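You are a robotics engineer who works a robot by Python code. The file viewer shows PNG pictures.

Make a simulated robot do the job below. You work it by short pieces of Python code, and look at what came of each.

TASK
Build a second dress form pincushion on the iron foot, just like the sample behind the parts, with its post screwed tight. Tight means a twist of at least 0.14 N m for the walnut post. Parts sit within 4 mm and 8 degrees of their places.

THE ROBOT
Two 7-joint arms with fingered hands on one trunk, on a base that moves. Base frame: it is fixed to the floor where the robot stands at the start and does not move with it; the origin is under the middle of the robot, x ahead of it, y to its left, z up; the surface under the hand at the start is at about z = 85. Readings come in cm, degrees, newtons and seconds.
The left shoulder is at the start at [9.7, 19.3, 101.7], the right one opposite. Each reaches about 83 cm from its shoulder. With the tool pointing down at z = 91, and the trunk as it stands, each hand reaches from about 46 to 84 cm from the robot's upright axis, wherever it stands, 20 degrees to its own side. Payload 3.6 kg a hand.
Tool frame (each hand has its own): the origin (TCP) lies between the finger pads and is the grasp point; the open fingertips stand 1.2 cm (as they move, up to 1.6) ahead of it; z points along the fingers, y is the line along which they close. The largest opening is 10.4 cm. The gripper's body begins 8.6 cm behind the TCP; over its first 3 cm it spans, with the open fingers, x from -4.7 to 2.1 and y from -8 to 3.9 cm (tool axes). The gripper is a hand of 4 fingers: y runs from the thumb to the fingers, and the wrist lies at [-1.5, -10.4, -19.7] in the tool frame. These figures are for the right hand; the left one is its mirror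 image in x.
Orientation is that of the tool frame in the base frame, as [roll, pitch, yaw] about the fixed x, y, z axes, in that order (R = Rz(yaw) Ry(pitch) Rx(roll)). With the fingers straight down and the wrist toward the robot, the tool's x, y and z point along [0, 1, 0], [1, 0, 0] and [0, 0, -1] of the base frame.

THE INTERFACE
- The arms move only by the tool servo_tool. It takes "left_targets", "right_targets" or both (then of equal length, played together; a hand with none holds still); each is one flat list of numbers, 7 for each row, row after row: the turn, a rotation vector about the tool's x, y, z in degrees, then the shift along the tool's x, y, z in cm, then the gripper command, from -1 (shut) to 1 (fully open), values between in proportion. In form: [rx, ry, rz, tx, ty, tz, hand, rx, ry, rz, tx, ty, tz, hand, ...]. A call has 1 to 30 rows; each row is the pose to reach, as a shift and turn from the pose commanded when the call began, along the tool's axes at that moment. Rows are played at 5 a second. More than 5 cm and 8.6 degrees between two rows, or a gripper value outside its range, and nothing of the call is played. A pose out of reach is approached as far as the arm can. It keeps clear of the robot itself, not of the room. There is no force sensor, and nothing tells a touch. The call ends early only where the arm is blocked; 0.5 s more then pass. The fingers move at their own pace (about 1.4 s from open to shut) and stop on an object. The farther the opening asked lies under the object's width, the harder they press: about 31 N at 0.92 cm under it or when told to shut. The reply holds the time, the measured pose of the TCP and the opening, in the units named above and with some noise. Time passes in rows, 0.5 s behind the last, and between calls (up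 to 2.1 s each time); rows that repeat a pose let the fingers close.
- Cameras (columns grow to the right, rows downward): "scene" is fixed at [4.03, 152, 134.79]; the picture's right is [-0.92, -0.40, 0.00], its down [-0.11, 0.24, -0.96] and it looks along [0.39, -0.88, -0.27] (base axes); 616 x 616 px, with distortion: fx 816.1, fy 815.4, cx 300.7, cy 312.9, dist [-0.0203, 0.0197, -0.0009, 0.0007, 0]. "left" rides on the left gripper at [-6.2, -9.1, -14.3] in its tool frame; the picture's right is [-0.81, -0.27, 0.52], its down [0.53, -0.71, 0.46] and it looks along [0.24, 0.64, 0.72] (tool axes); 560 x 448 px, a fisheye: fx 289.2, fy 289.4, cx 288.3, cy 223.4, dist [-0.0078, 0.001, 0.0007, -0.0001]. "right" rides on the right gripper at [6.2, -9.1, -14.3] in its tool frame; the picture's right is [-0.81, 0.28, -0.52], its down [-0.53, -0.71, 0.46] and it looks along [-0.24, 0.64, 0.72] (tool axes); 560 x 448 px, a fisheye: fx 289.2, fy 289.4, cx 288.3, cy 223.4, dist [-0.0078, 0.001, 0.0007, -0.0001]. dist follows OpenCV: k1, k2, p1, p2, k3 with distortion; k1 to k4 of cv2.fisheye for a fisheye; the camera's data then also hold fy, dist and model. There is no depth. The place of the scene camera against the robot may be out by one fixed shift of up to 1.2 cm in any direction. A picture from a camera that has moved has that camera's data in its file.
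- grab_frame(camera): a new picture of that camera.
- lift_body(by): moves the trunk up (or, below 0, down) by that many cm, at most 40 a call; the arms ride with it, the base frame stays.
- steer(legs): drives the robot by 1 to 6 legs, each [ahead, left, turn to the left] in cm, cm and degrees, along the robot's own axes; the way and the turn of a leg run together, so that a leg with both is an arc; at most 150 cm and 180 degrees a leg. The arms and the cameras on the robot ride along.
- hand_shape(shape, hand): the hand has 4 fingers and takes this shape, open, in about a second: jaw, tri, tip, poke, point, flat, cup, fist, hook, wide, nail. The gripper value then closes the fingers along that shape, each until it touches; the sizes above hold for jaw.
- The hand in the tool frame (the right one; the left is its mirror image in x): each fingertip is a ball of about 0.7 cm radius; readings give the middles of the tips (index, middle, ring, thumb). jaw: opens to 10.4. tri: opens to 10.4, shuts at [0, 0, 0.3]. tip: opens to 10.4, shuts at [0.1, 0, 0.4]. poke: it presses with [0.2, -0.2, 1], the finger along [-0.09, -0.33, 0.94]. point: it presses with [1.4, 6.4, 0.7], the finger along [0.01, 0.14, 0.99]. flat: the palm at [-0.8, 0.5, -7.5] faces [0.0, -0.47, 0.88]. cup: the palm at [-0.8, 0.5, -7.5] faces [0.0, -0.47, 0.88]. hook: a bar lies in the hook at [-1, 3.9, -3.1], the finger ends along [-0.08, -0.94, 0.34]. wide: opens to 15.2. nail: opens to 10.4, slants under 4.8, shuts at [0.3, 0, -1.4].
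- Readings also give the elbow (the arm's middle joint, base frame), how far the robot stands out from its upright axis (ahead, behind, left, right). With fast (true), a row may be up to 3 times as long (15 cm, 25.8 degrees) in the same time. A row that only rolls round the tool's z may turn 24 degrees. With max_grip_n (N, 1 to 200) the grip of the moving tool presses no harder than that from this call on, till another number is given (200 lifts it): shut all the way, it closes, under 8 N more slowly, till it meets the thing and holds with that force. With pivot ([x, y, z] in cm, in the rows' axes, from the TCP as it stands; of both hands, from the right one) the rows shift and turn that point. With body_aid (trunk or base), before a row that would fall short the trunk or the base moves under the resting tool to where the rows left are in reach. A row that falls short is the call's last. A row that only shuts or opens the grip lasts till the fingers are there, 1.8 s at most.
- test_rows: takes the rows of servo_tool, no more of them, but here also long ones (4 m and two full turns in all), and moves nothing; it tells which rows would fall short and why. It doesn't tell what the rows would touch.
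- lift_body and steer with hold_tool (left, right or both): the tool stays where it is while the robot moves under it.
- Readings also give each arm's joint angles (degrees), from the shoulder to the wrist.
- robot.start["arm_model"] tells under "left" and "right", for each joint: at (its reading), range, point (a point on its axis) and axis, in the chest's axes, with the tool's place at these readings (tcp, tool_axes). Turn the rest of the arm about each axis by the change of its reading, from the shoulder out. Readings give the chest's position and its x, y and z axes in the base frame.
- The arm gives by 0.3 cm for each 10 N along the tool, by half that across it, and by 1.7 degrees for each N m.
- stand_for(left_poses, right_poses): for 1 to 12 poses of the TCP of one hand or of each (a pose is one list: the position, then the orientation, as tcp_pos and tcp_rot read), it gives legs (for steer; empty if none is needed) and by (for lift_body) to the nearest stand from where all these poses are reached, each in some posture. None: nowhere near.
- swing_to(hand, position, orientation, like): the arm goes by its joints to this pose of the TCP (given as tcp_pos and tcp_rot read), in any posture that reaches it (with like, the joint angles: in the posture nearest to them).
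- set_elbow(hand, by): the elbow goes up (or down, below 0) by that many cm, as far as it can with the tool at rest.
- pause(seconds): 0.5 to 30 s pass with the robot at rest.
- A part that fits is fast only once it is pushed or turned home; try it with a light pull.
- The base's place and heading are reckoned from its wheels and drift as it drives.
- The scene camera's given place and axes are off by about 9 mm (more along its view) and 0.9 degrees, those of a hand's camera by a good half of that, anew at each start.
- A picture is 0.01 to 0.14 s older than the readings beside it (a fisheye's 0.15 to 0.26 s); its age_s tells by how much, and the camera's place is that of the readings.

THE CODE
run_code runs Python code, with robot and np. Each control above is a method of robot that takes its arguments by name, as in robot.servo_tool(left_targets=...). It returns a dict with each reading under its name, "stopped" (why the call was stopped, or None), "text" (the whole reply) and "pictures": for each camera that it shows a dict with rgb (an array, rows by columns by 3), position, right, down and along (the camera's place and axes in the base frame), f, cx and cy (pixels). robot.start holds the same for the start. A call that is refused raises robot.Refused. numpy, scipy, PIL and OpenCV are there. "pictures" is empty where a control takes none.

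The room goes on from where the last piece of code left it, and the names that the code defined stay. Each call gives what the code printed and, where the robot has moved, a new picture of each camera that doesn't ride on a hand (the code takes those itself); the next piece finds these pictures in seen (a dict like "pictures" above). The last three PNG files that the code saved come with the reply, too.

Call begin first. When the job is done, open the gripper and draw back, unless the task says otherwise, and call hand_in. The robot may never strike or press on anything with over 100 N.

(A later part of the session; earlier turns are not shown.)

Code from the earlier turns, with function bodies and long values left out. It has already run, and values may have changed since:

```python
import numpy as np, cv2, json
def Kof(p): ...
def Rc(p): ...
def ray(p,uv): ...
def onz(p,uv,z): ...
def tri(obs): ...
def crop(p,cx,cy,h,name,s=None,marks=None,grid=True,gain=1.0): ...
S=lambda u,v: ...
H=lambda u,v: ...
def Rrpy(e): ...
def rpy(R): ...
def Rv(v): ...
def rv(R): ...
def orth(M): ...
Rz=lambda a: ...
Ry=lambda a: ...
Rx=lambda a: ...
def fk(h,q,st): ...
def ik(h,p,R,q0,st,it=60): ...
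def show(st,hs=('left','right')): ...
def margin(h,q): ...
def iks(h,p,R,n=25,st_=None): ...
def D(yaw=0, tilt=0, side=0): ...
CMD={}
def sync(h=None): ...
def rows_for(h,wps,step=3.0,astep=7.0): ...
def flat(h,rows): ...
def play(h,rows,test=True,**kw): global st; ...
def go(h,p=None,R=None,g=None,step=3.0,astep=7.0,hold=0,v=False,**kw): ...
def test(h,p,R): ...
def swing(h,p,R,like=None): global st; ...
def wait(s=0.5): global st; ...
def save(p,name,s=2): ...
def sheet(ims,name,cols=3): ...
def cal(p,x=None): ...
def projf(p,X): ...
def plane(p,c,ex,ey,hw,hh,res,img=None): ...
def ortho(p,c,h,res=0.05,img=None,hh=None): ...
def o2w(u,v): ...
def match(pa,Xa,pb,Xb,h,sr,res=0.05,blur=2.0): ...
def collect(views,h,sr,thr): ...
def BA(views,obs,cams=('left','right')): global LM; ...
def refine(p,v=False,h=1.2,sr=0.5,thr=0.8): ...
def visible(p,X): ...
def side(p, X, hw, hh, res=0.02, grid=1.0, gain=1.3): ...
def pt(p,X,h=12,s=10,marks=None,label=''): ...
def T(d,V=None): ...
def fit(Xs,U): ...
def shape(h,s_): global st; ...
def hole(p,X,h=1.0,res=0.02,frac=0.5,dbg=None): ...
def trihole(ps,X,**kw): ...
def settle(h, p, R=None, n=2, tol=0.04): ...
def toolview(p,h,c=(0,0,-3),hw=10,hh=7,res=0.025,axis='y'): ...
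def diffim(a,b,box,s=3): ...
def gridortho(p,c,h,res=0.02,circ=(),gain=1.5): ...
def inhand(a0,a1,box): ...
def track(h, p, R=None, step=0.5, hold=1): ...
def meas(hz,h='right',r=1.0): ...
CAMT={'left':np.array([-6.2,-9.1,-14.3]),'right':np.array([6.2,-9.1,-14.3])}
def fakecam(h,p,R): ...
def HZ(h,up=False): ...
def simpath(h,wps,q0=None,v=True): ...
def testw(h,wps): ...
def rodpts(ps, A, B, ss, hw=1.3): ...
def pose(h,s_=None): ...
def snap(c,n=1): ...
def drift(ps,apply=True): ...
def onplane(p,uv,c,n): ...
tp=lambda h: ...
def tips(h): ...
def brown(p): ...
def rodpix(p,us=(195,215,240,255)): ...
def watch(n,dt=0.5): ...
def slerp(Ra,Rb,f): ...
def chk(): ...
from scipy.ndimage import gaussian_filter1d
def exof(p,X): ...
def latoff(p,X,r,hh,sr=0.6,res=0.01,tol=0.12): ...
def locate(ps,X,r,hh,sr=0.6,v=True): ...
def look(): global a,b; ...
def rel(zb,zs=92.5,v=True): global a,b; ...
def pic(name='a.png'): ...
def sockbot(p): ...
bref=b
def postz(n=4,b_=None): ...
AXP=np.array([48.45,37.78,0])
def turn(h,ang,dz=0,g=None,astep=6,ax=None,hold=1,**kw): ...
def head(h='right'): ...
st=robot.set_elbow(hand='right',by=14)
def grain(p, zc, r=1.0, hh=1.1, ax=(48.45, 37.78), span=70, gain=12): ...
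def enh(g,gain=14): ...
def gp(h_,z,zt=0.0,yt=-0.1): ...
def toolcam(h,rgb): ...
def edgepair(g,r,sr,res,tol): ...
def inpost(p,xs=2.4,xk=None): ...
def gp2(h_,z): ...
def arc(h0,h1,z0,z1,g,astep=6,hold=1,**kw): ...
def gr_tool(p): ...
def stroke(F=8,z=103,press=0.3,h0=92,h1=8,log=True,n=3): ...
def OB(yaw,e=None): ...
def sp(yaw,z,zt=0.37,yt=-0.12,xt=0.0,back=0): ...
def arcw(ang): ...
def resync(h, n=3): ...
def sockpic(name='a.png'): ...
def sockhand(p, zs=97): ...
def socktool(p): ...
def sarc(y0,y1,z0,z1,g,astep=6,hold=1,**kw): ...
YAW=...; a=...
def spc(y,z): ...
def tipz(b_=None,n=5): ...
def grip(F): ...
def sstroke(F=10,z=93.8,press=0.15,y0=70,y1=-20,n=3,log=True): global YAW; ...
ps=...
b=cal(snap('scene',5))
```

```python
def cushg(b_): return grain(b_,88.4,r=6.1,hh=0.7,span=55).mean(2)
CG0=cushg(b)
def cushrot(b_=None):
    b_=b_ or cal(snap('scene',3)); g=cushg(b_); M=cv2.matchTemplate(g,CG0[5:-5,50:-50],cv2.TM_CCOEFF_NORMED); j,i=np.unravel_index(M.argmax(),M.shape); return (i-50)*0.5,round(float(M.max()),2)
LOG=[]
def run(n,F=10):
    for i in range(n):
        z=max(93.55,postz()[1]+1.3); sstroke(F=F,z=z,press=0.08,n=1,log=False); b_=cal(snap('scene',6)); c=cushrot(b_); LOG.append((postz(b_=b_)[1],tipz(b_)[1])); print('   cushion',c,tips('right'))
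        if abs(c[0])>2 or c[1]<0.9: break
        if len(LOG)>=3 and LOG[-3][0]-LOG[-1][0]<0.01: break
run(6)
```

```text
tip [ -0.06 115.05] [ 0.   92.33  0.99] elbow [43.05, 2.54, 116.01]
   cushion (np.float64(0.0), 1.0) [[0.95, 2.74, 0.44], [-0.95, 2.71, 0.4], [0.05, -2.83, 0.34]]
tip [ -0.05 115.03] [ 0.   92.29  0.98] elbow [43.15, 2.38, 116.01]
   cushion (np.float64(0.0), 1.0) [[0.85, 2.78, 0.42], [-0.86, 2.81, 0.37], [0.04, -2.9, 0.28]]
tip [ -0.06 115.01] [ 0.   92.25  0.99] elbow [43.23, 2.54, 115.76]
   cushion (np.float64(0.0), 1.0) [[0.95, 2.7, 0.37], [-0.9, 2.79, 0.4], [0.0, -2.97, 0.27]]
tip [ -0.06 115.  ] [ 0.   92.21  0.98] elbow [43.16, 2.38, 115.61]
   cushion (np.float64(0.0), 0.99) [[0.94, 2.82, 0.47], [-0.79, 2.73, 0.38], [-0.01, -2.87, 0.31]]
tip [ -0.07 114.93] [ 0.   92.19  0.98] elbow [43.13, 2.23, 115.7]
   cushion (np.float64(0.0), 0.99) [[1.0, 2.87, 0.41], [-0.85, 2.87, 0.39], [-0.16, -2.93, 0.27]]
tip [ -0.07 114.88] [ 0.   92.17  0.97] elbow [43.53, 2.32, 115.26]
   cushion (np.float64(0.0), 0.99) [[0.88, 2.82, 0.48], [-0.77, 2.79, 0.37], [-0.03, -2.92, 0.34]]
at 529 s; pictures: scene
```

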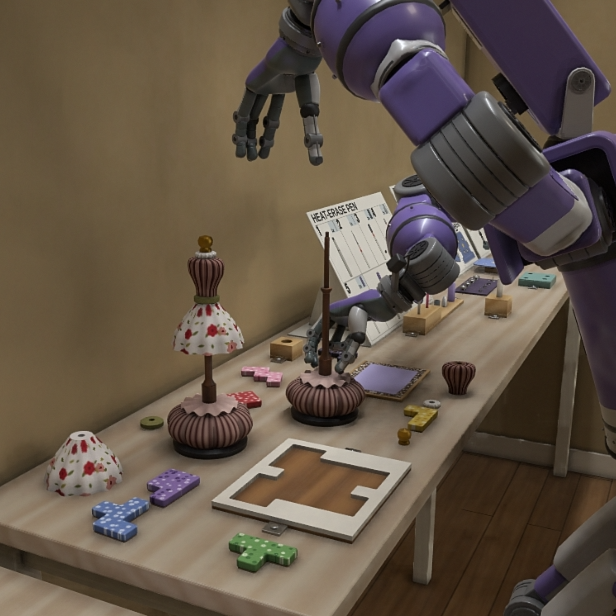

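```python
def sstroke2(F=10,z=93.55,press=0.05,y0=70,y1=-20,n=3,stop=3):
    global YAW
    sarc(YAW,y0,z,z,-0.2,astep=8,hold=2); YAW=y0; e0=rv(pose('right')[1]@CMD['right'][1].T)[2]; grip(F); ps=[]; c0=cushrot()[0]
    if press: go('right',*spc(y0,z-press),hold=1)
    yy=np.linspace(y0,y1,n+1); out=[]
    for k in range(1,n+1):
        sarc(yy[k-1],yy[k],z-press,z-press,-1,astep=5); YAW=yy[k]; c=cushrot(); ps.append(snap('right',3))
        out.append((float(yy[k]),round(float(rv(pose('right')[1]@CMD['right'][1].T)[2]),2),float(c[0]),c[1]))
        if abs(c[0]-c0)>stop or c[1]<0.85: break
    t=tips('right'); go('right',g=-0.2,hold=3); b_=cal(snap('scene',6)); LOG.append((postz(b_=b_)[1],tipz(b_)[1])); print(round(e0,2),out,'post',np.round(LOG[-1],2),tipz(b_)[0].round(2),t)
    return abs(c[0]-c0)>stop or c[1]<0.85
for i in range(6):
    if sstroke2(): break
    if LOG[-3][0]-LOG[-1][0]<0.01: break
b=cal(snap('scene',5)); sheet([side(b,[48.45,37.78,91],7,6,0.02),side(b,[59.46,55.7,91],7,6,0.02)],'a.png',2); print(st['chest position'])
```

```text
-0.18 [(40.0, -0.18, 0.0, 1.0), (10.0, -0.08, 0.0, 1.0), (-20.0, 0.05, 0.0, 1.0)] post [ 92.11 114.86] -0.06 [[0.72, 1.27, 0.42], [-0.89, 1.16, 0.41], [0.04, -1.62, 0.28]]
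0.08 [(40.0, -0.17, 0.0, 1.0), (10.0, -0.28, 0.0, 1.0), (-20.0, -0.07, 0.0, 1.0)] post [ 92.07 114.85] -0.06 [[0.97, 1.05, 0.48], [-0.92, 1.12, 0.42], [0.01, -1.71, 0.26]]
-0.01 [(40.0, -0.15, 0.0, 1.0), (10.0, -0.12, 0.0, 1.0), (-20.0, -0.3, 0.0, 1.0)] post [ 92.05 114.82] -0.07 [[0.8, 1.06, 0.5], [-0.77, 1.11, 0.4], [0.04, -1.68, 0.32]]
-0.02 [(40.0, 0.18, 0.0, 1.0), (10.0, -0.28, 0.0, 1.0), (-20.0, -0.4, 0.0, 1.0)] post [ 92.03 114.78] -0.06 [[0.83, 1.17, 0.45], [-0.78, 1.09, 0.38], [-0.02, -1.8, 0.3]]
-0.22 [(40.0, -0.23, 0.0, 1.0), (10.0, -0.15, 0.0, 1.0), (-20.0, -0.37, 0.0, 1.0)] post [ 91.99 114.72] -0.06 [[0.96, 1.21, 0.42], [-0.94, 1.06, 0.29], [-0.08, -1.66, 0.29]]
0.05 [(40.0, 0.13, 0.0, 1.0), (10.0, -0.12, 0.0, 1.0), (-20.0, -0.04, 0.0, 0.99)] post [ 91.95 114.71] -0.08 [[0.96, 1.17, 0.54], [-0.9, 1.19, 0.39], [-0.11, -1.58, 0.35]]
[11.6, 29.69, 120.35]
at 614 s; pictures: scene, a.png
```

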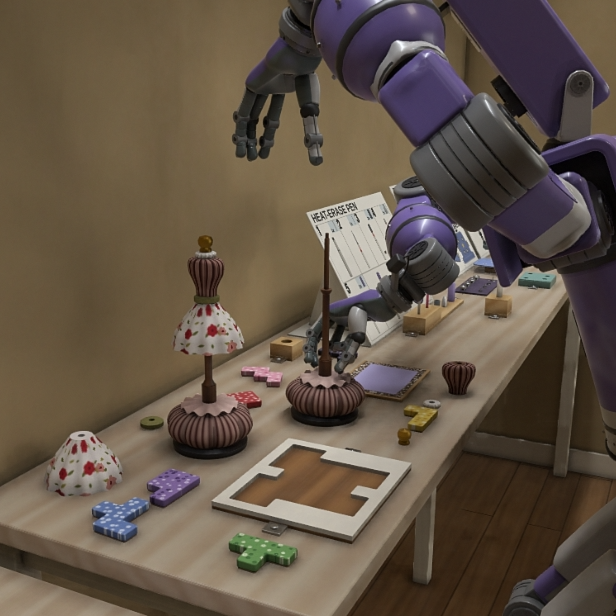

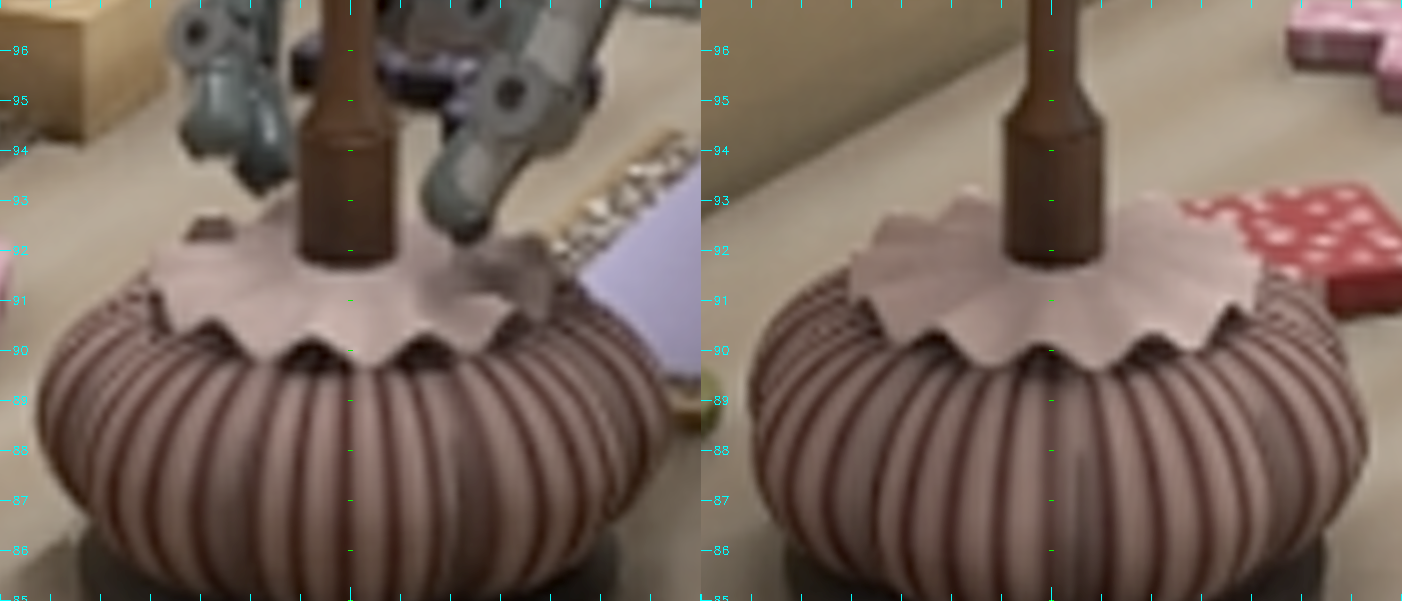

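```python
def fine(F,y0=70,y1=-20,dy=10,z=93.55,press=0.05,stop=4,first=True):
    global YAW
    if first: sarc(YAW,y0,z,z,-0.2,astep=8,hold=2); YAW=y0; grip(F); go('right',*spc(y0,z-press),hold=1)
    c0=cushrot()[0]; ps=[snap('right',4)]; print('start',c0,socktool(ps[0]),tips('right'))
    while YAW>y1+0.1:
        sarc(YAW,YAW-dy,z-press,z-press,-1,astep=3.4); YAW-=dy; b_=cal(snap('scene',4)); c=cushrot(b_); p=snap('right',4); ps.append(p)
        print(YAW,'err',rv(pose('right')[1]@CMD['right'][1].T),'cush',c,socktool(p)[:2],tips('right'),tipz(b_))
        if abs(c[0]-c0)>stop or c[1]<0.85: break
    return ps
ps=fine(10)
sheet([crop(p,280,265,55,None,s=4,gain=1.5) for p in ps[::3]],'a.png',4)
```

```text
start 0.0 [ 0.02  0.52 -0.06  0.98] [[0.93, 1.11, 0.41], [-0.93, 0.98, 0.4], [0.01, -1.72, 0.33]]
60 err [-0.43 -0.1   0.13] cush (np.float64(0.0), 0.99) [0.03 0.52] [[0.93, 1.11, 0.41], [-0.88, 1.15, 0.44], [0.01, -1.74, 0.34]] [ -0.8  115.73]
50 err [-0.51 -0.09 -0.07] cush (np.float64(0.0), 0.99) [-0.01  0.52] [[0.92, 1.19, 0.43], [-0.94, 1.02, 0.4], [-0.03, -1.77, 0.28]] [ -0.05 115.54]
40 err [-0.15 -0.13 -0.1 ] cush (np.float64(0.0), 0.98) [-0.03  0.52] [[0.91, 1.05, 0.41], [-0.94, 1.02, 0.4], [-0.03, -1.77, 0.28]] [ -0.07 114.71]
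30 err [-0.31 -0.27 -0.05] cush (np.float64(-0.5), 0.98) [-0.06  0.52] [[0.91, 1.05, 0.41], [-0.94, 1.02, 0.4], [-0.03, -1.77, 0.28]] [ -0.08 114.71]
20 err [-0.04 -0.19  0.19] cush (np.float64(-0.5), 0.99) [-0.02  0.52] [[0.91, 1.05, 0.41], [-0.94, 1.02, 0.4], [-0.03, -1.77, 0.28]] [ -0.08 114.71]
10 err [-0.39 -0.07  0.2 ] cush (np.float64(-0.5), 0.99) [0.06 0.52] [[0.91, 1.05, 0.41], [-0.94, 1.02, 0.4], [0.13, -1.81, 0.19]] [ -0.08 114.71]
0 err [ 0.1  -0.25  0.03] cush (np.float64(-0.5), 0.99) [0.16 0.52] [[0.91, 1.05, 0.41], [-0.89, 1.13, 0.41], [0.06, -1.74, 0.28]] [ -0.06 114.71]
-10 err [ 0.08 -0.1  -0.05] cush (np.float64(-0.5), 0.99) [0.19 0.52] [[0.91, 1.05, 0.41], [-0.95, 1.15, 0.32], [0.13, -1.69, 0.34]] [ -0.07 114.71]
-20 err [-0.21 -0.27 -0.33] cush (np.float64(-1.0), 0.99) [0.23 0.52] [[0.91, 1.05, 0.41], [-0.91, 1.24, 0.39], [0.13, -1.69, 0.34]] [ -0.05 114.71]
at 631 s; pictures: scene, a.png
```

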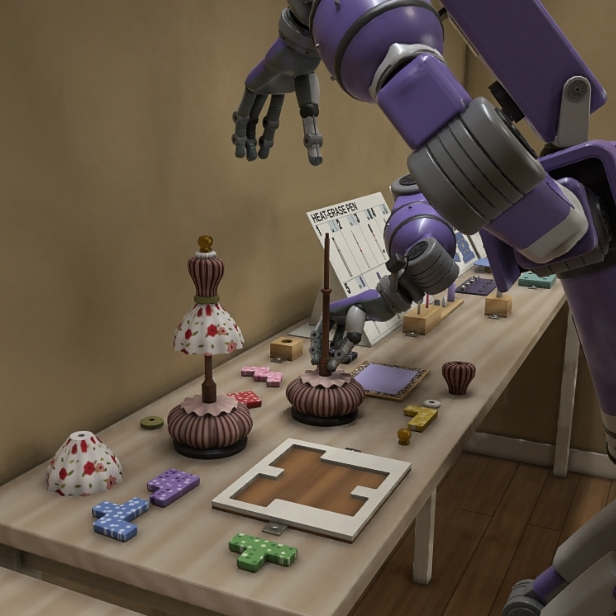

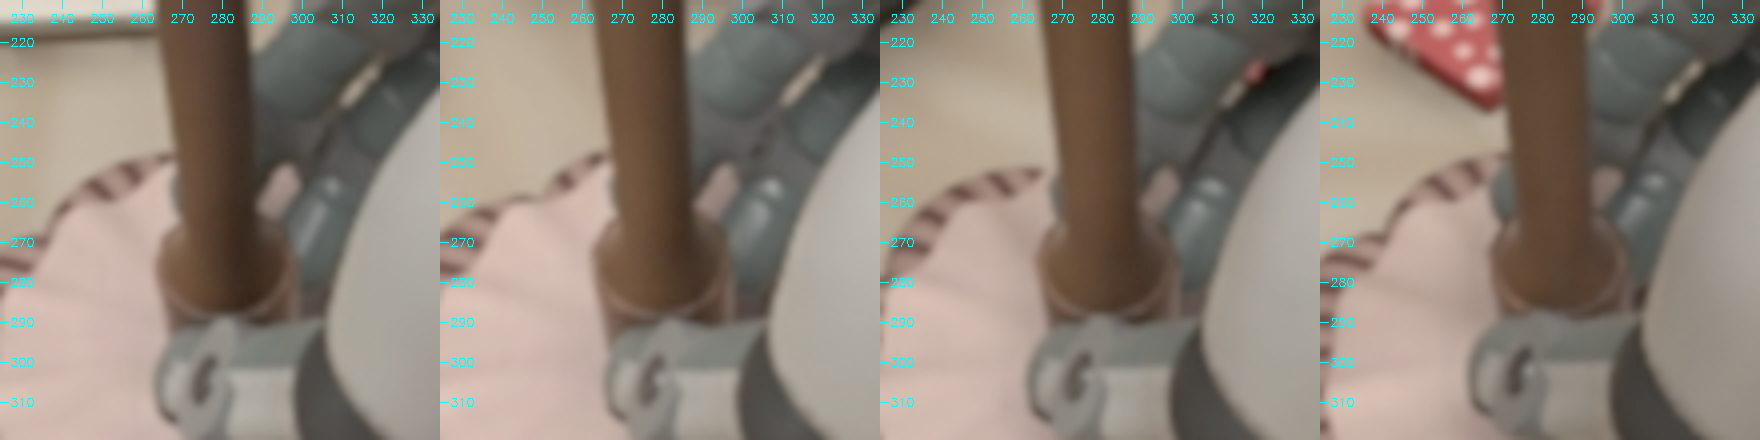

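```python
go('right',g=-0.2,hold=3); wait(0.5)
def axisnow():
    global a,b
    a=cal(snap('right',3)); b=cal(snap('scene',6)); o=socktool(a)
    print('hand view',o,'scene tip',tipz(b),postz(b_=b),'cush',cushrot(b),'socket lat',latoff(b,np.r_[AXP[:2],93.3],1.02,0.6,0.6,tol=0.05)[:2])
axisnow(); show(st,['right'])
sheet([side(b,[48.45,37.78,88],7,6,0.02),side(bref,[48.45,37.78,88],7,6,0.02)],'a.png',2); save(a,'r.png')
```

```text
hand view [0.18 0.53 0.18 1.05] scene tip [ -0.05 114.71] [ 0.   91.95  0.98] cush (np.float64(-1.0), 0.99) socket lat (np.float64(-0.02999999999999947), np.float64(0.969))
t 633.0 stopped None base [6.62, 29.58, -0.1] chest [11.7, 29.82, 119.84] [0.8957, 0.0042, -0.4447]
  right [48.54, 37.45, 93.67] [180.0, -34.8, 69.9] w 4.27 q [111.8, 19.5, -108.5, 132.2, 24.6, -88.6, 153.4] elb [43.94, 3.03, 115.5]
at 633 s; pictures: scene, a.png, r.png
```

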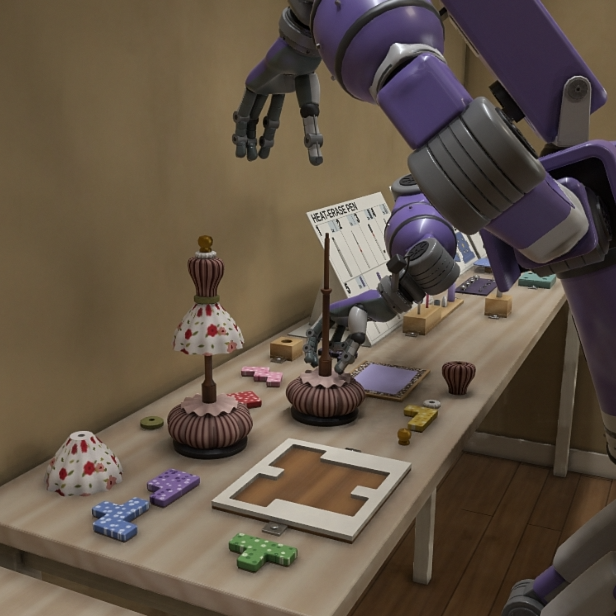

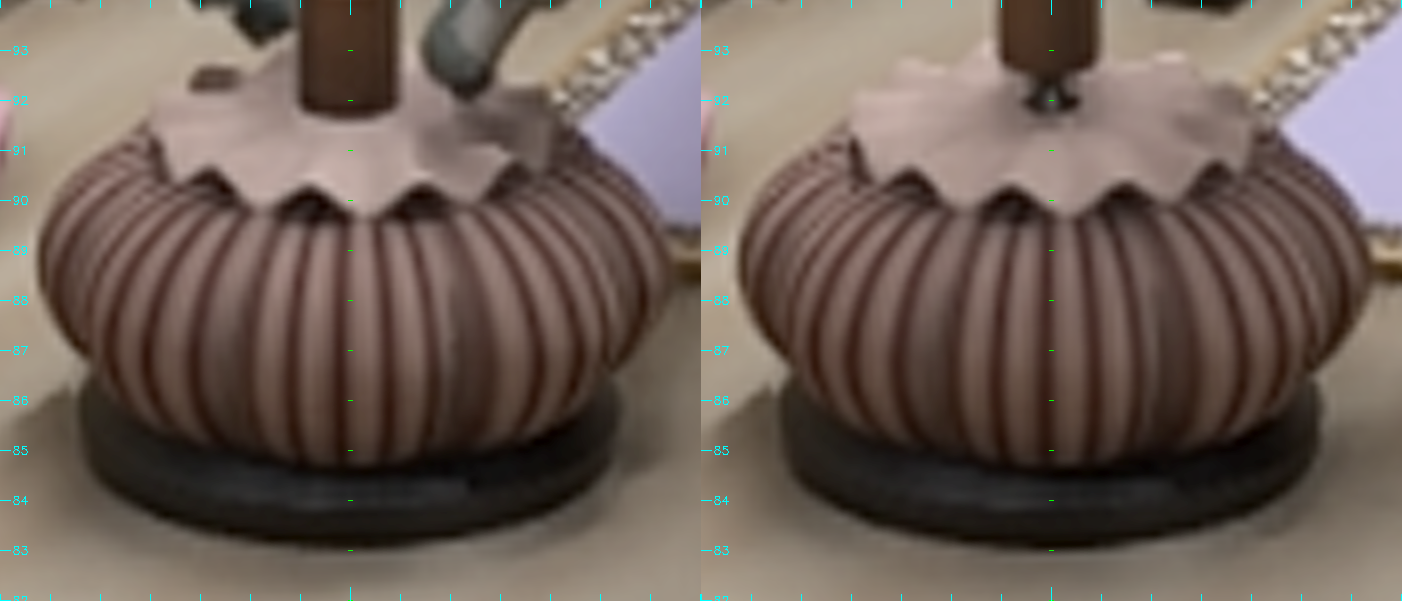

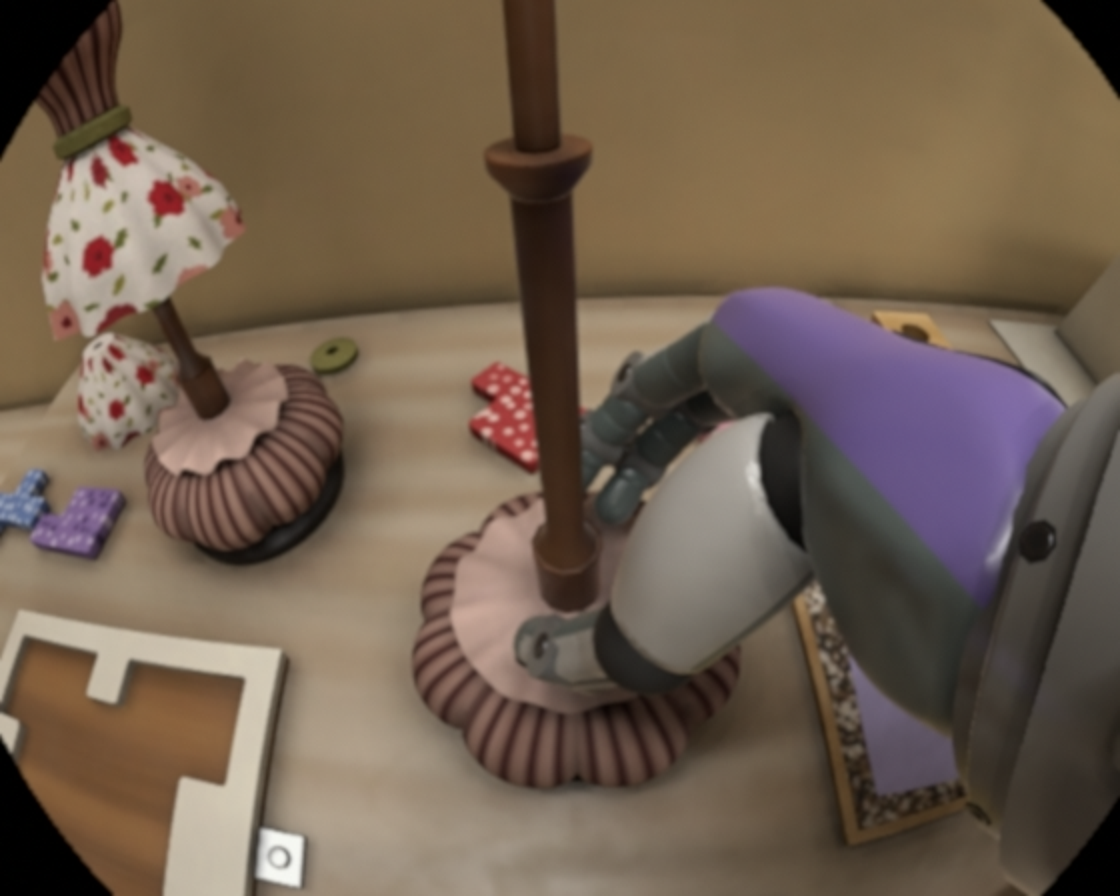

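```python
def scan(ys,g,z=93.55):
    global YAW
    out=[]
    for y in ys:
        sarc(YAW,y,z,z,g,astep=6 if abs(y-YAW)>8 else 2.5,hold=2); YAW=y; p=snap('right',2); e=pose('right')[0]-CMD['right'][0]
        out.append(np.r_[y,rv(pose('right')[1]@CMD['right'][1].T)[2],socktool(p)[0],e])
    return np.array(out)
def fitaxis(o):
    ex=np.array([Rz(y-20)@[0.67,-0.74,0] for y in o[:,0]])[:,:2]
    return np.linalg.lstsq(ex,o[:,2],rcond=None)[0]
o=scan([0,20,45,70],-0.2); print(o); d=fitaxis(o); print(d)
AXP[:2]+=d
FREE=scan([65,60,55,50,45,40,35,30,25,20,15,10],-0.2); print(FREE.T); print(FREE[:,1].mean(),FREE[:,1].std(),AXP)
```

```text
[[ 0.    0.    0.22  0.03  0.07 -0.18]
 [20.   -0.45  0.21 -0.2  -0.02 -0.07]
 [45.   -0.24  0.16 -0.1  -0.07 -0.05]
 [70.   -0.08  0.07 -0.06  0.09  0.04]]
[ 0.08 -0.21]
[[65.   60.   55.   50.   45.   40.   35.   30.   25.   20.   15.   10.  ]
 [-0.08 -0.07 -0.42 -0.07 -0.02  0.08  0.08 -0.17 -0.14 -0.08 -0.14  0.02]
 [ 0.05  0.03 -0.03 -0.01 -0.04 -0.02 -0.04 -0.03 -0.01 -0.1   0.04  0.04]
 [-0.13 -0.16 -0.06 -0.04 -0.05 -0.06 -0.16 -0.13 -0.14  0.02 -0.08 -0.05]
 [ 0.22  0.19  0.1   0.11  0.    0.01  0.02  0.09  0.13  0.01  0.13  0.14]
 [ 0.   -0.07 -0.1  -0.08 -0.05 -0.05  0.03  0.01 -0.03 -0.05  0.04  0.06]]
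-0.08499024765742995 0.1271971623690638 [48.53 37.57  0.  ]
at 650 s; pictures: scene
```

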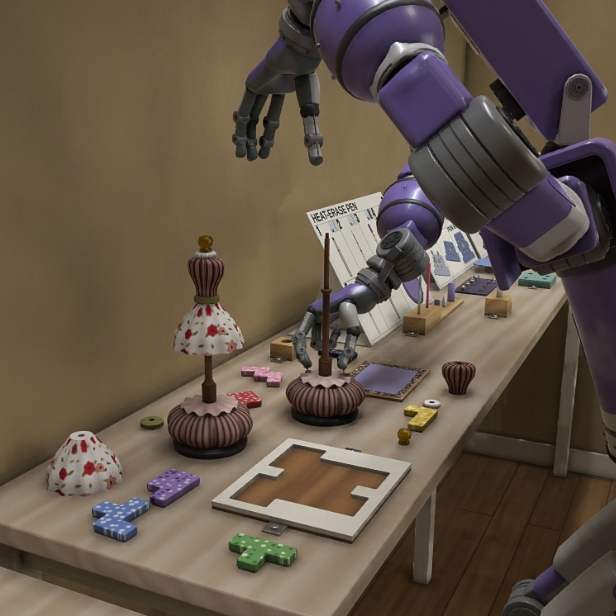

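```python
def tighten(F,y0=65,y1=10,dy=5,z=93.6,press=0.1,stop=8):
    global YAW
    sarc(YAW,y0,z,z,-0.2,astep=8,hold=2); YAW=y0; grip(F); go('right',*spc(y0,z-press),hold=2)
    c0=cushrot()[0]; ps=[snap('right',4)]; print('start',c0,socktool(ps[0])[:2],tips('right'),rv(pose('right')[1]@CMD['right'][1].T)); out=[]
    while YAW>y1+0.1:
        sarc(YAW,YAW-dy,z-press,z-press,-1,astep=2.5,hold=2); YAW-=dy; b_=cal(snap('scene',3)); c=cushrot(b_); p=snap('right',3); ps.append(p); er=rv(pose('right')[1]@CMD['right'][1].T); out.append(er[2])
        print(YAW,'err',er,pose('right')[0]-CMD['right'][0],'cush',c[0],c[1],socktool(p)[0].round(2),tips('right'),tipz(b_))
        if abs(c[0]-c0)>stop or c[1]<0.8 or abs(socktool(p)[0])>0.5: break
    print('mean',np.mean(out)); return ps
ps=tighten(20)
sheet([crop(p,280,265,55,None,s=4,gain=1.5) for p in [ps[0],ps[len(ps)//2],ps[-1]]],'a.png',4)
```

```text
start -1.0 [0.02 0.51] [[0.92, 1.32, 0.4], [-0.88, 1.17, 0.34], [0.0, -1.6, 0.27]] [-0.22  0.1  -0.32]
60 err [-0.26  0.04  0.08] [-0.13 -0.03  0.12] cush -1.0 0.99 0.08 [[0.92, 1.32, 0.4], [-0.83, 1.23, 0.38], [-0.08, -1.6, 0.27]] [ -0.06 115.51]
55 err [-0.39  0.15  0.19] [-0.22 -0.05 -0.05] cush -1.0 0.99 0.14 [[0.92, 1.32, 0.4], [-0.83, 1.23, 0.38], [-0.22, -1.47, 0.22]] [ -0.05 115.83]
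50 err [-0.63  0.14  0.3 ] [-0.22 -0.06 -0.08] cush -1.0 0.99 0.13 [[0.91, 1.26, 0.44], [-0.83, 1.23, 0.38], [-0.22, -1.37, 0.23]] [ -0.07 115.49]
45 err [-0.15  0.43  0.29] [-0.21 -0.09  0.1 ] cush -1.0 0.99 0.01 [[0.92, 1.3, 0.48], [-0.7, 1.29, 0.35], [-0.08, -1.37, 0.21]] [ -0.03 114.71]
40 err [-0.23  0.12  0.08] [-0.24 -0.05  0.12] cush -1.5 0.99 0.01 [[0.84, 1.29, 0.4], [-0.83, 1.26, 0.55], [-0.08, -1.37, 0.21]] [ -0.06 114.71]
35 err [-0.37 -0.16 -0.04] [-0.1  -0.11  0.  ] cush -3.5 0.97 -0.28 [[0.85, 1.37, 0.42], [-0.95, 1.04, 0.16], [0.17, -1.51, 0.24]] [ -0.01 114.68]
30 err [-0.26  0.04 -0.28] [-0.22 -0.21 -0.18] cush -4.0 0.97 -0.44 [[0.93, 1.31, 0.31], [-0.79, 0.93, 0.19], [0.17, -1.51, 0.24]] [  0.08 114.66]
25 err [-0.44  0.25 -0.11] [-0.31 -0.12 -0.12] cush -5.0 0.97 -0.5 [[0.93, 1.31, 0.31], [-1.0, 0.5, -0.09], [0.06, -1.44, 0.16]] [  0.11 114.63]
mean 0.06306358380984259
at 664 s; pictures: scene, a.png
```

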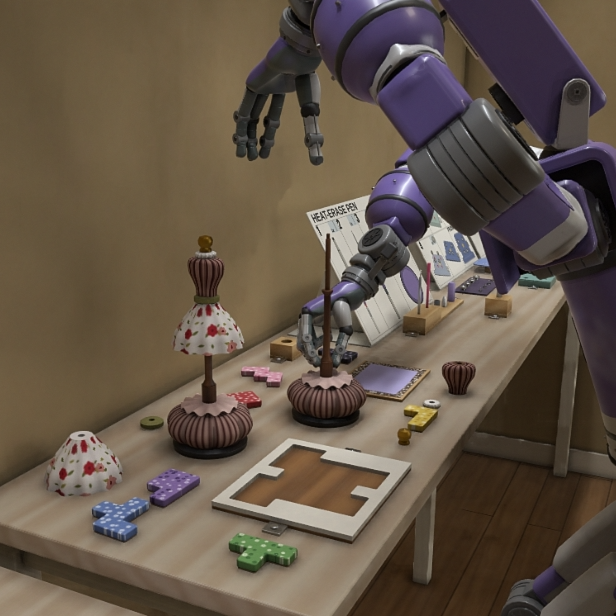

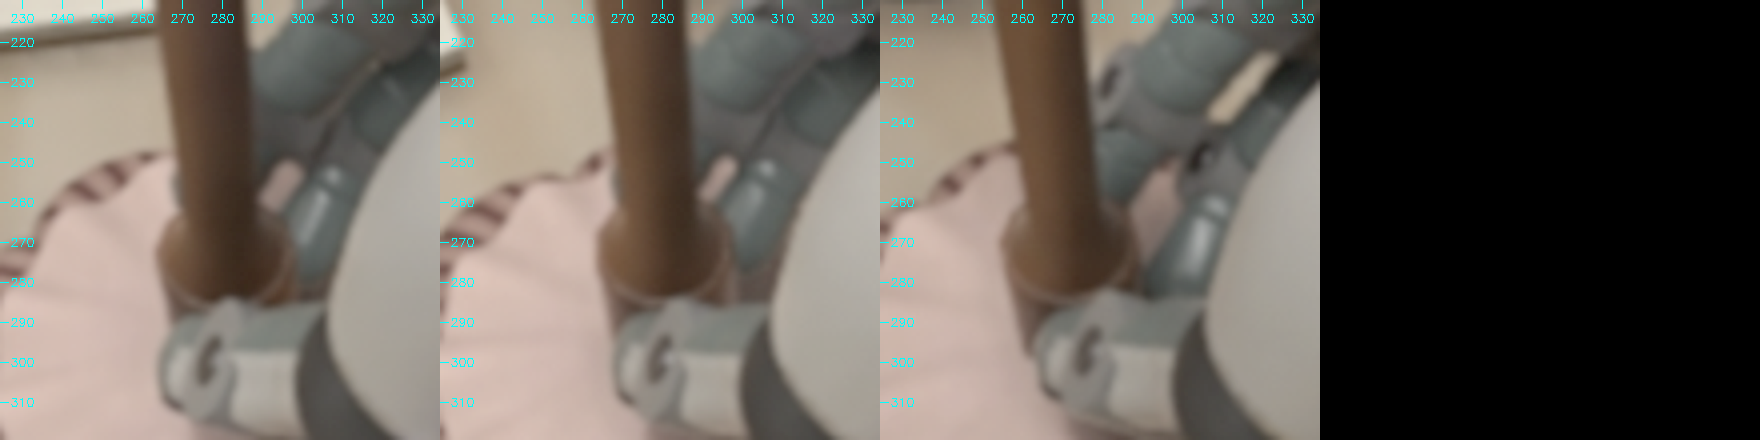

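```python
go('right',g=-0.1,hold=3); wait(0.5)
def scan(ys,g,z=93.6):
    global YAW
    out=[]
    for y in ys:
        sarc(YAW,y,z,z,g,astep=6 if abs(y-YAW)>8 else 2.5,hold=2); YAW=y; p=snap('right',2); e=pose('right')[0]-CMD['right'][0]
        out.append(np.r_[y,rv(pose('right')[1]@CMD['right'][1].T)[2],socktool(p)[0],e])
    return np.array(out)
o=scan([25,0,-15,35,65],-0.1); print(o); d=fitaxis(o); print(d); AXP[:2]+=d; print(AXP)
axisnow()
shape('left','poke'); print(st['left_fingertips'])
def pokepose(ang,r,z,lean,spin=0):
    # fingertip at polar (ang,r) about the post; hand leaning outward
    out=np.array([np.cos(np.radians(ang)),np.sin(np.radians(ang)),0]); R=Rv(np.cross([0,0,1],out)*lean)@D(ang-180+spin)
    return np.array([AXP[0],AXP[1],z])+out*r-R@[-0.2,-0.2,1.0],R
resync('left')
for ang,lean,spin in [(125,10,0),(135,5,-20),(120,15,0),(130,12,-15)]:
    p,R=pokepose(ang,3.3,91.8,lean,spin); print(ang,lean,spin,'finger dir',R@[0.09,-0.33,0.94],'cam',p+R@CAMT['left'],'box',np.array([np.linalg.norm((p+R@[x,y,z])[:2]-AXP[:2]) for x in (-2.3,1.2,4.7) for y,z in ((4.1,-4),(4.1,-8),(0,-13))]))
    simpath('left',[(p+[-4,6,12],R),(p,R)])
```

```text
[[ 25.    -0.08  -0.51  -0.08   0.04  -0.02]
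 [  0.    -0.3   -0.51  -0.13   0.06   0.05]
 [-15.    -0.3   -0.48  -0.15   0.04  -0.04]
 [ 35.    -0.05  -0.47  -0.21  -0.07  -0.03]
 [ 65.    -0.22  -0.36  -0.17  -0.12  -0.02]]
[-0.32  0.43]
[48.21 38.    0.  ]
hand view [-0.37  0.48 -0.38  0.97] scene tip [  0.01 115.83] [ 0.2  91.83  0.84] cush (np.float64(-5.0), 0.97) socket lat (np.float64(0.010000000000000564), np.float64(0.979))
0.0 [[-0.15, 0.36, 0.43], [1.0, -0.35, -4.53], [2.48, -0.75, -4.96], [-1.3, 0.08, -3.69]]
[[-0.15, 0.36, 0.43], [1.0, -0.35, -4.53], [2.48, -0.75, -4.96], [-1.3, 0.08, -3.69]]
125 10 0 finger dir [-0.02  0.18 -0.98] cam [ 34.85  46.62 105.32] box [2.1  2.19 5.92 1.4  1.53 5.71 4.9  4.94 7.39]
[ 42.5   46.8  104.82] [-15.  91.  51. 142. 101. -48.  -3.] err 0.28 elb [ 17.  80. 120.] wr [ 36.  59. 122.]
[46.5  40.8  92.82] [-42. 115.  47. 136.  51. -24.  36.] err 0.23 elb [ 28.  77. 122.] wr [ 40.  53. 110.]
135 5 -20 finger dir [ 0.    0.28 -0.96] cam [ 35.76  46.78 106.13] box [3.47 3.53 5.45 0.78 0.45 4.05 3.7  3.52 5.26]
[ 42.08  46.3  104.82] [-17.  98.  53. 140. 108. -51. -12.] err 0.0 elb [ 19.  80. 122.] wr [ 38.  58. 124.]
[46.08 40.3  92.82] [-38. 120.  45. 133.  72. -24.  13.] err 0.01 elb [ 30.  75. 124.] wr [ 42.  52. 112.]
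120 15 0 finger dir [ 0.04  0.11 -0.99] cam [ 35.09  48.73 104.28] box [2.15 2.57 7.05 1.47 2.03 6.87 4.92 5.12 8.33]
[ 42.7   47.01 104.82] [-15.  87.  49. 140. 107. -46. -16.] err 0.0 elb [ 15.  80. 118.] wr [ 36.  61. 121.]
[46.7  41.01 92.82] [-41. 112.  43. 134.  61. -14.  19.] err 0.01 elb [ 27.  77. 122.] wr [ 40.  55. 109.]
130 12 -15 finger dir [ 0.07  0.18 -0.98] cam [ 34.99  48.33 104.66] box [3.24 3.54 6.88 0.25 0.79 5.81 3.75 3.62 6.69]
[ 42.22  46.59 104.83] [-16.  91.  51. 141. 108. -47. -19.] err 0.0 elb [ 16.  80. 119.] wr [ 37.  60. 122.]
[46.22 40.59 92.83] [-40. 115.  43. 134.  65. -17.  13.] err 0.02 elb [ 28.  76. 123.] wr [ 41.  54. 110.]
at 675 s; pictures: scene
```

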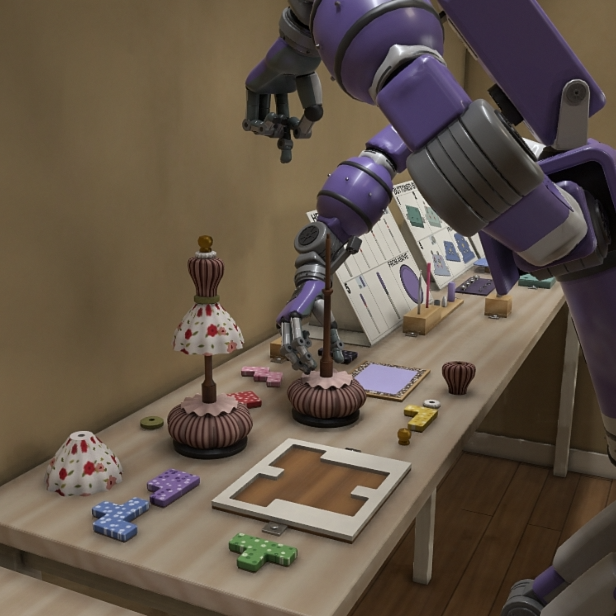

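```python
sarc(YAW,30,93.6,93.6,-0.2,hold=2); YAW=30
p,R=pokepose(122,3.3,91.8,38,0); PK=(p,R); out=np.array([np.cos(np.radians(122)),np.sin(np.radians(122)),0])
wps=[([44,52,116],D(-50)),(p+out*4+[0,0,10],R),(p+out*1+[0,0,4],R),(p+[0,0,1.5],R)]
simpath('left',wps+[PK]); t=testw('left',wps+[PK]); print(t)
if t.startswith('every'):
    for w in wps[:2]: go('left',*w,step=2.5,astep=6,v=True); print(st['left_elbow'])
    resync('left'); go('left',*wps[2],step=1.5,hold=2,v=True); wait(0.5)
    l=refine(snap('left',2),True); a=cal(snap('right',2)); sheet([cv2.resize(x['rgb'],None,fx=1.7,fy=1.7) for x in (l,a)],'a.png',2)
```

```text
[ 44.  52. 116.] [ -4. 101.  64. 126. 119. -73.  -1.] err 0.0 elb [ 19.  79. 125.] wr [ 38.  61. 136.]
[ 44.27  44.69 102.71] [-17.  77.  33. 140. 121. -22. -48.] err 0.01 elb [ 11.  80. 112.] wr [ 35.  63. 112.]
[45.86 42.14 96.71] [ 28.  82. -26. 136. 131.  -9. -67.] err 0.01 elb [ 16.  80. 113.] wr [ 36.  60. 106.]
[46.39 41.29 94.21] [ 35.  78. -36. 133. 123.  -9. -63.] err 0.02 elb [ 17.  79. 110.] wr [ 37.  59. 103.]
[46.39 41.29 92.71] [ 32.  75. -34. 131. 123. -10. -66.] err 0.0 elb [ 17.  79. 109.] wr [ 37.  59. 102.]
7
every row is in reach
left fingertips at the last pose, as now bent (base frame): [[46.5, 41.2, 92.3], [45.6, 44.7, 96.0], [46.6, 46.1, 96.5], [44.6, 43.5, 95.6]]
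left at [43.99, 52.07, 115.81] [-179.8, -0.3, 40.3] err [-0.14 -0.03 -0.14] [ 0.35 -0.1   0.2 ] w 0.0 q [ -3. 101.  62. 126. 118. -72.  -1.]
[18.57, 79.19, 124.96]
left at [44.42, 44.82, 102.53] [142.1, -0.3, 32.2] err [ 0.01  0.03 -0.13] [ 0.24 -0.2   0.1 ] w 0.0 q [-15.  76.  32. 140. 120. -23. -48.]
[11.59, 79.81, 112.12]
left at [46.11, 42.31, 96.77] [142.1, 0.2, 32.1] err [0.11 0.07 0.11] [-0.02  0.22  0.  ] w 0.0 q [ 24.  81. -21. 135. 126. -10. -62.]
refine 10 [-0.01  0.04  0.14 -0.07 -0.01 -0.03] 0.09
at 682 s; pictures: scene, a.png
```

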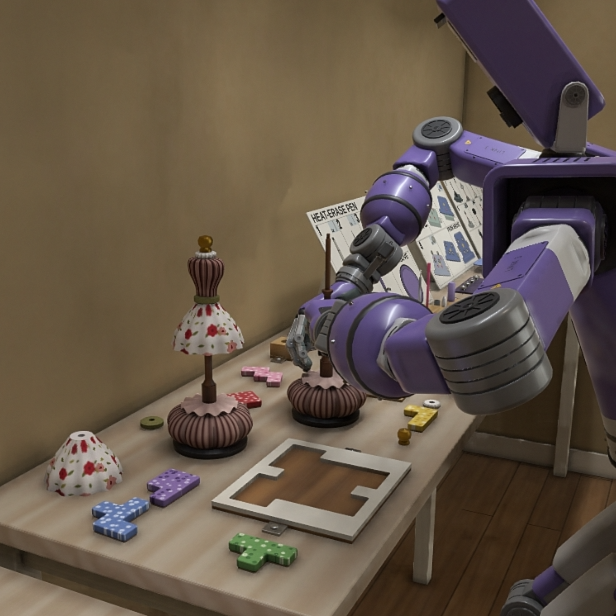

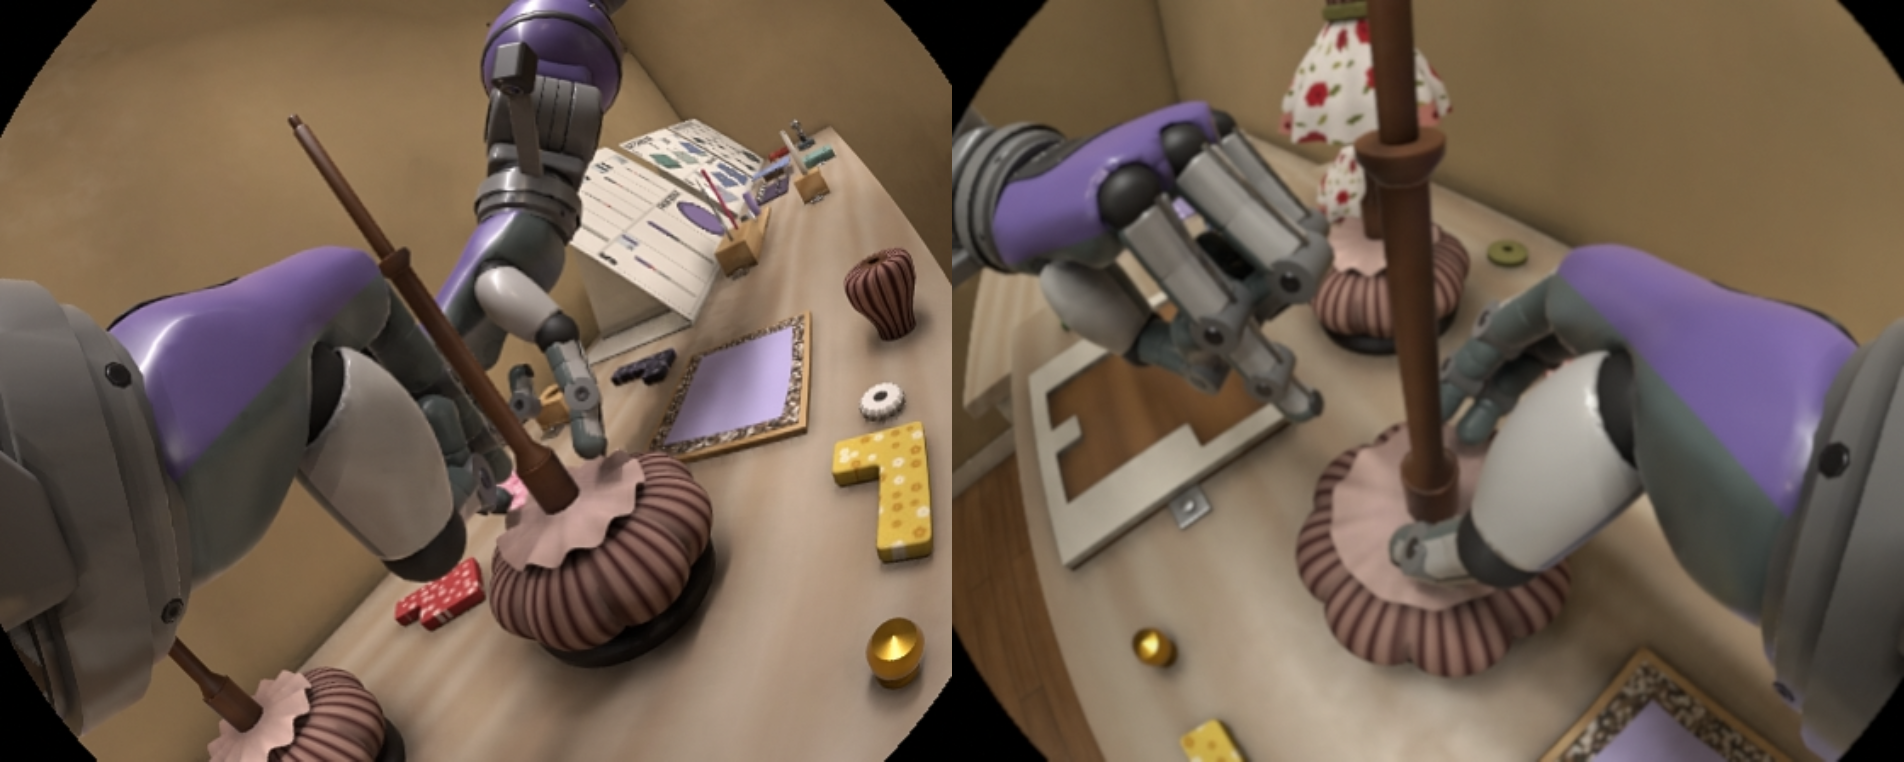

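```python
go('left',PK[0]+[0,0,0.8],PK[1],step=1,hold=2,v=True)
for i in range(10):
    go('left',CMD['left'][0]-[0,0,0.2],hold=1); e=pose('left')[0]-CMD['left'][0]; print(CMD['left'][0],e,st['left_fingertips'][0])
    if e[2]>0.4: break
wait(0.5); l=refine(snap('left',4),True); a=cal(snap('right',2)); print(socktool(a)); sheet([cv2.resize(x['rgb'],None,fx=1.7,fy=1.7) for x in (l,a)],'a.png',2)
```

```text
left at [46.53, 41.34, 93.55] [142.1, 0.3, 32.1] err [-0.   -0.06  0.09] [-0.07  0.31  0.  ] w 0.0 q [ 29.  75. -30. 132. 118. -11. -60.]
[46.39 41.29 93.31] [-0.04  0.05  0.14] [-0.26, 0.02, 0.3]
[46.39 41.29 93.11] [-0.07 -0.03  0.11] [-0.26, 0.02, 0.3]
[46.39 41.29 92.91] [-0.06 -0.01  0.07] [-0.26, 0.02, 0.3]
[46.39 41.29 92.71] [-0.05 -0.08  0.08] [-0.26, 0.02, 0.3]
[46.39 41.29 92.51] [-0.   -0.09  0.16] [-0.26, 0.02, 0.3]
[46.39 41.29 92.31] [-0.02 -0.1   0.26] [-0.26, 0.02, 0.3]
[46.39 41.29 92.11] [-0.08  0.09  0.32] [-0.24, 0.1, 0.28]
[46.39 41.29 91.91] [-0.06  0.05  0.5 ] [-0.24, 0.1, 0.28]
refine 10 [-0.1   0.04  0.11 -0.05  0.01 -0.01] 0.12
[-0.    0.52  0.    1.04]
at 689 s; pictures: scene, a.png
```

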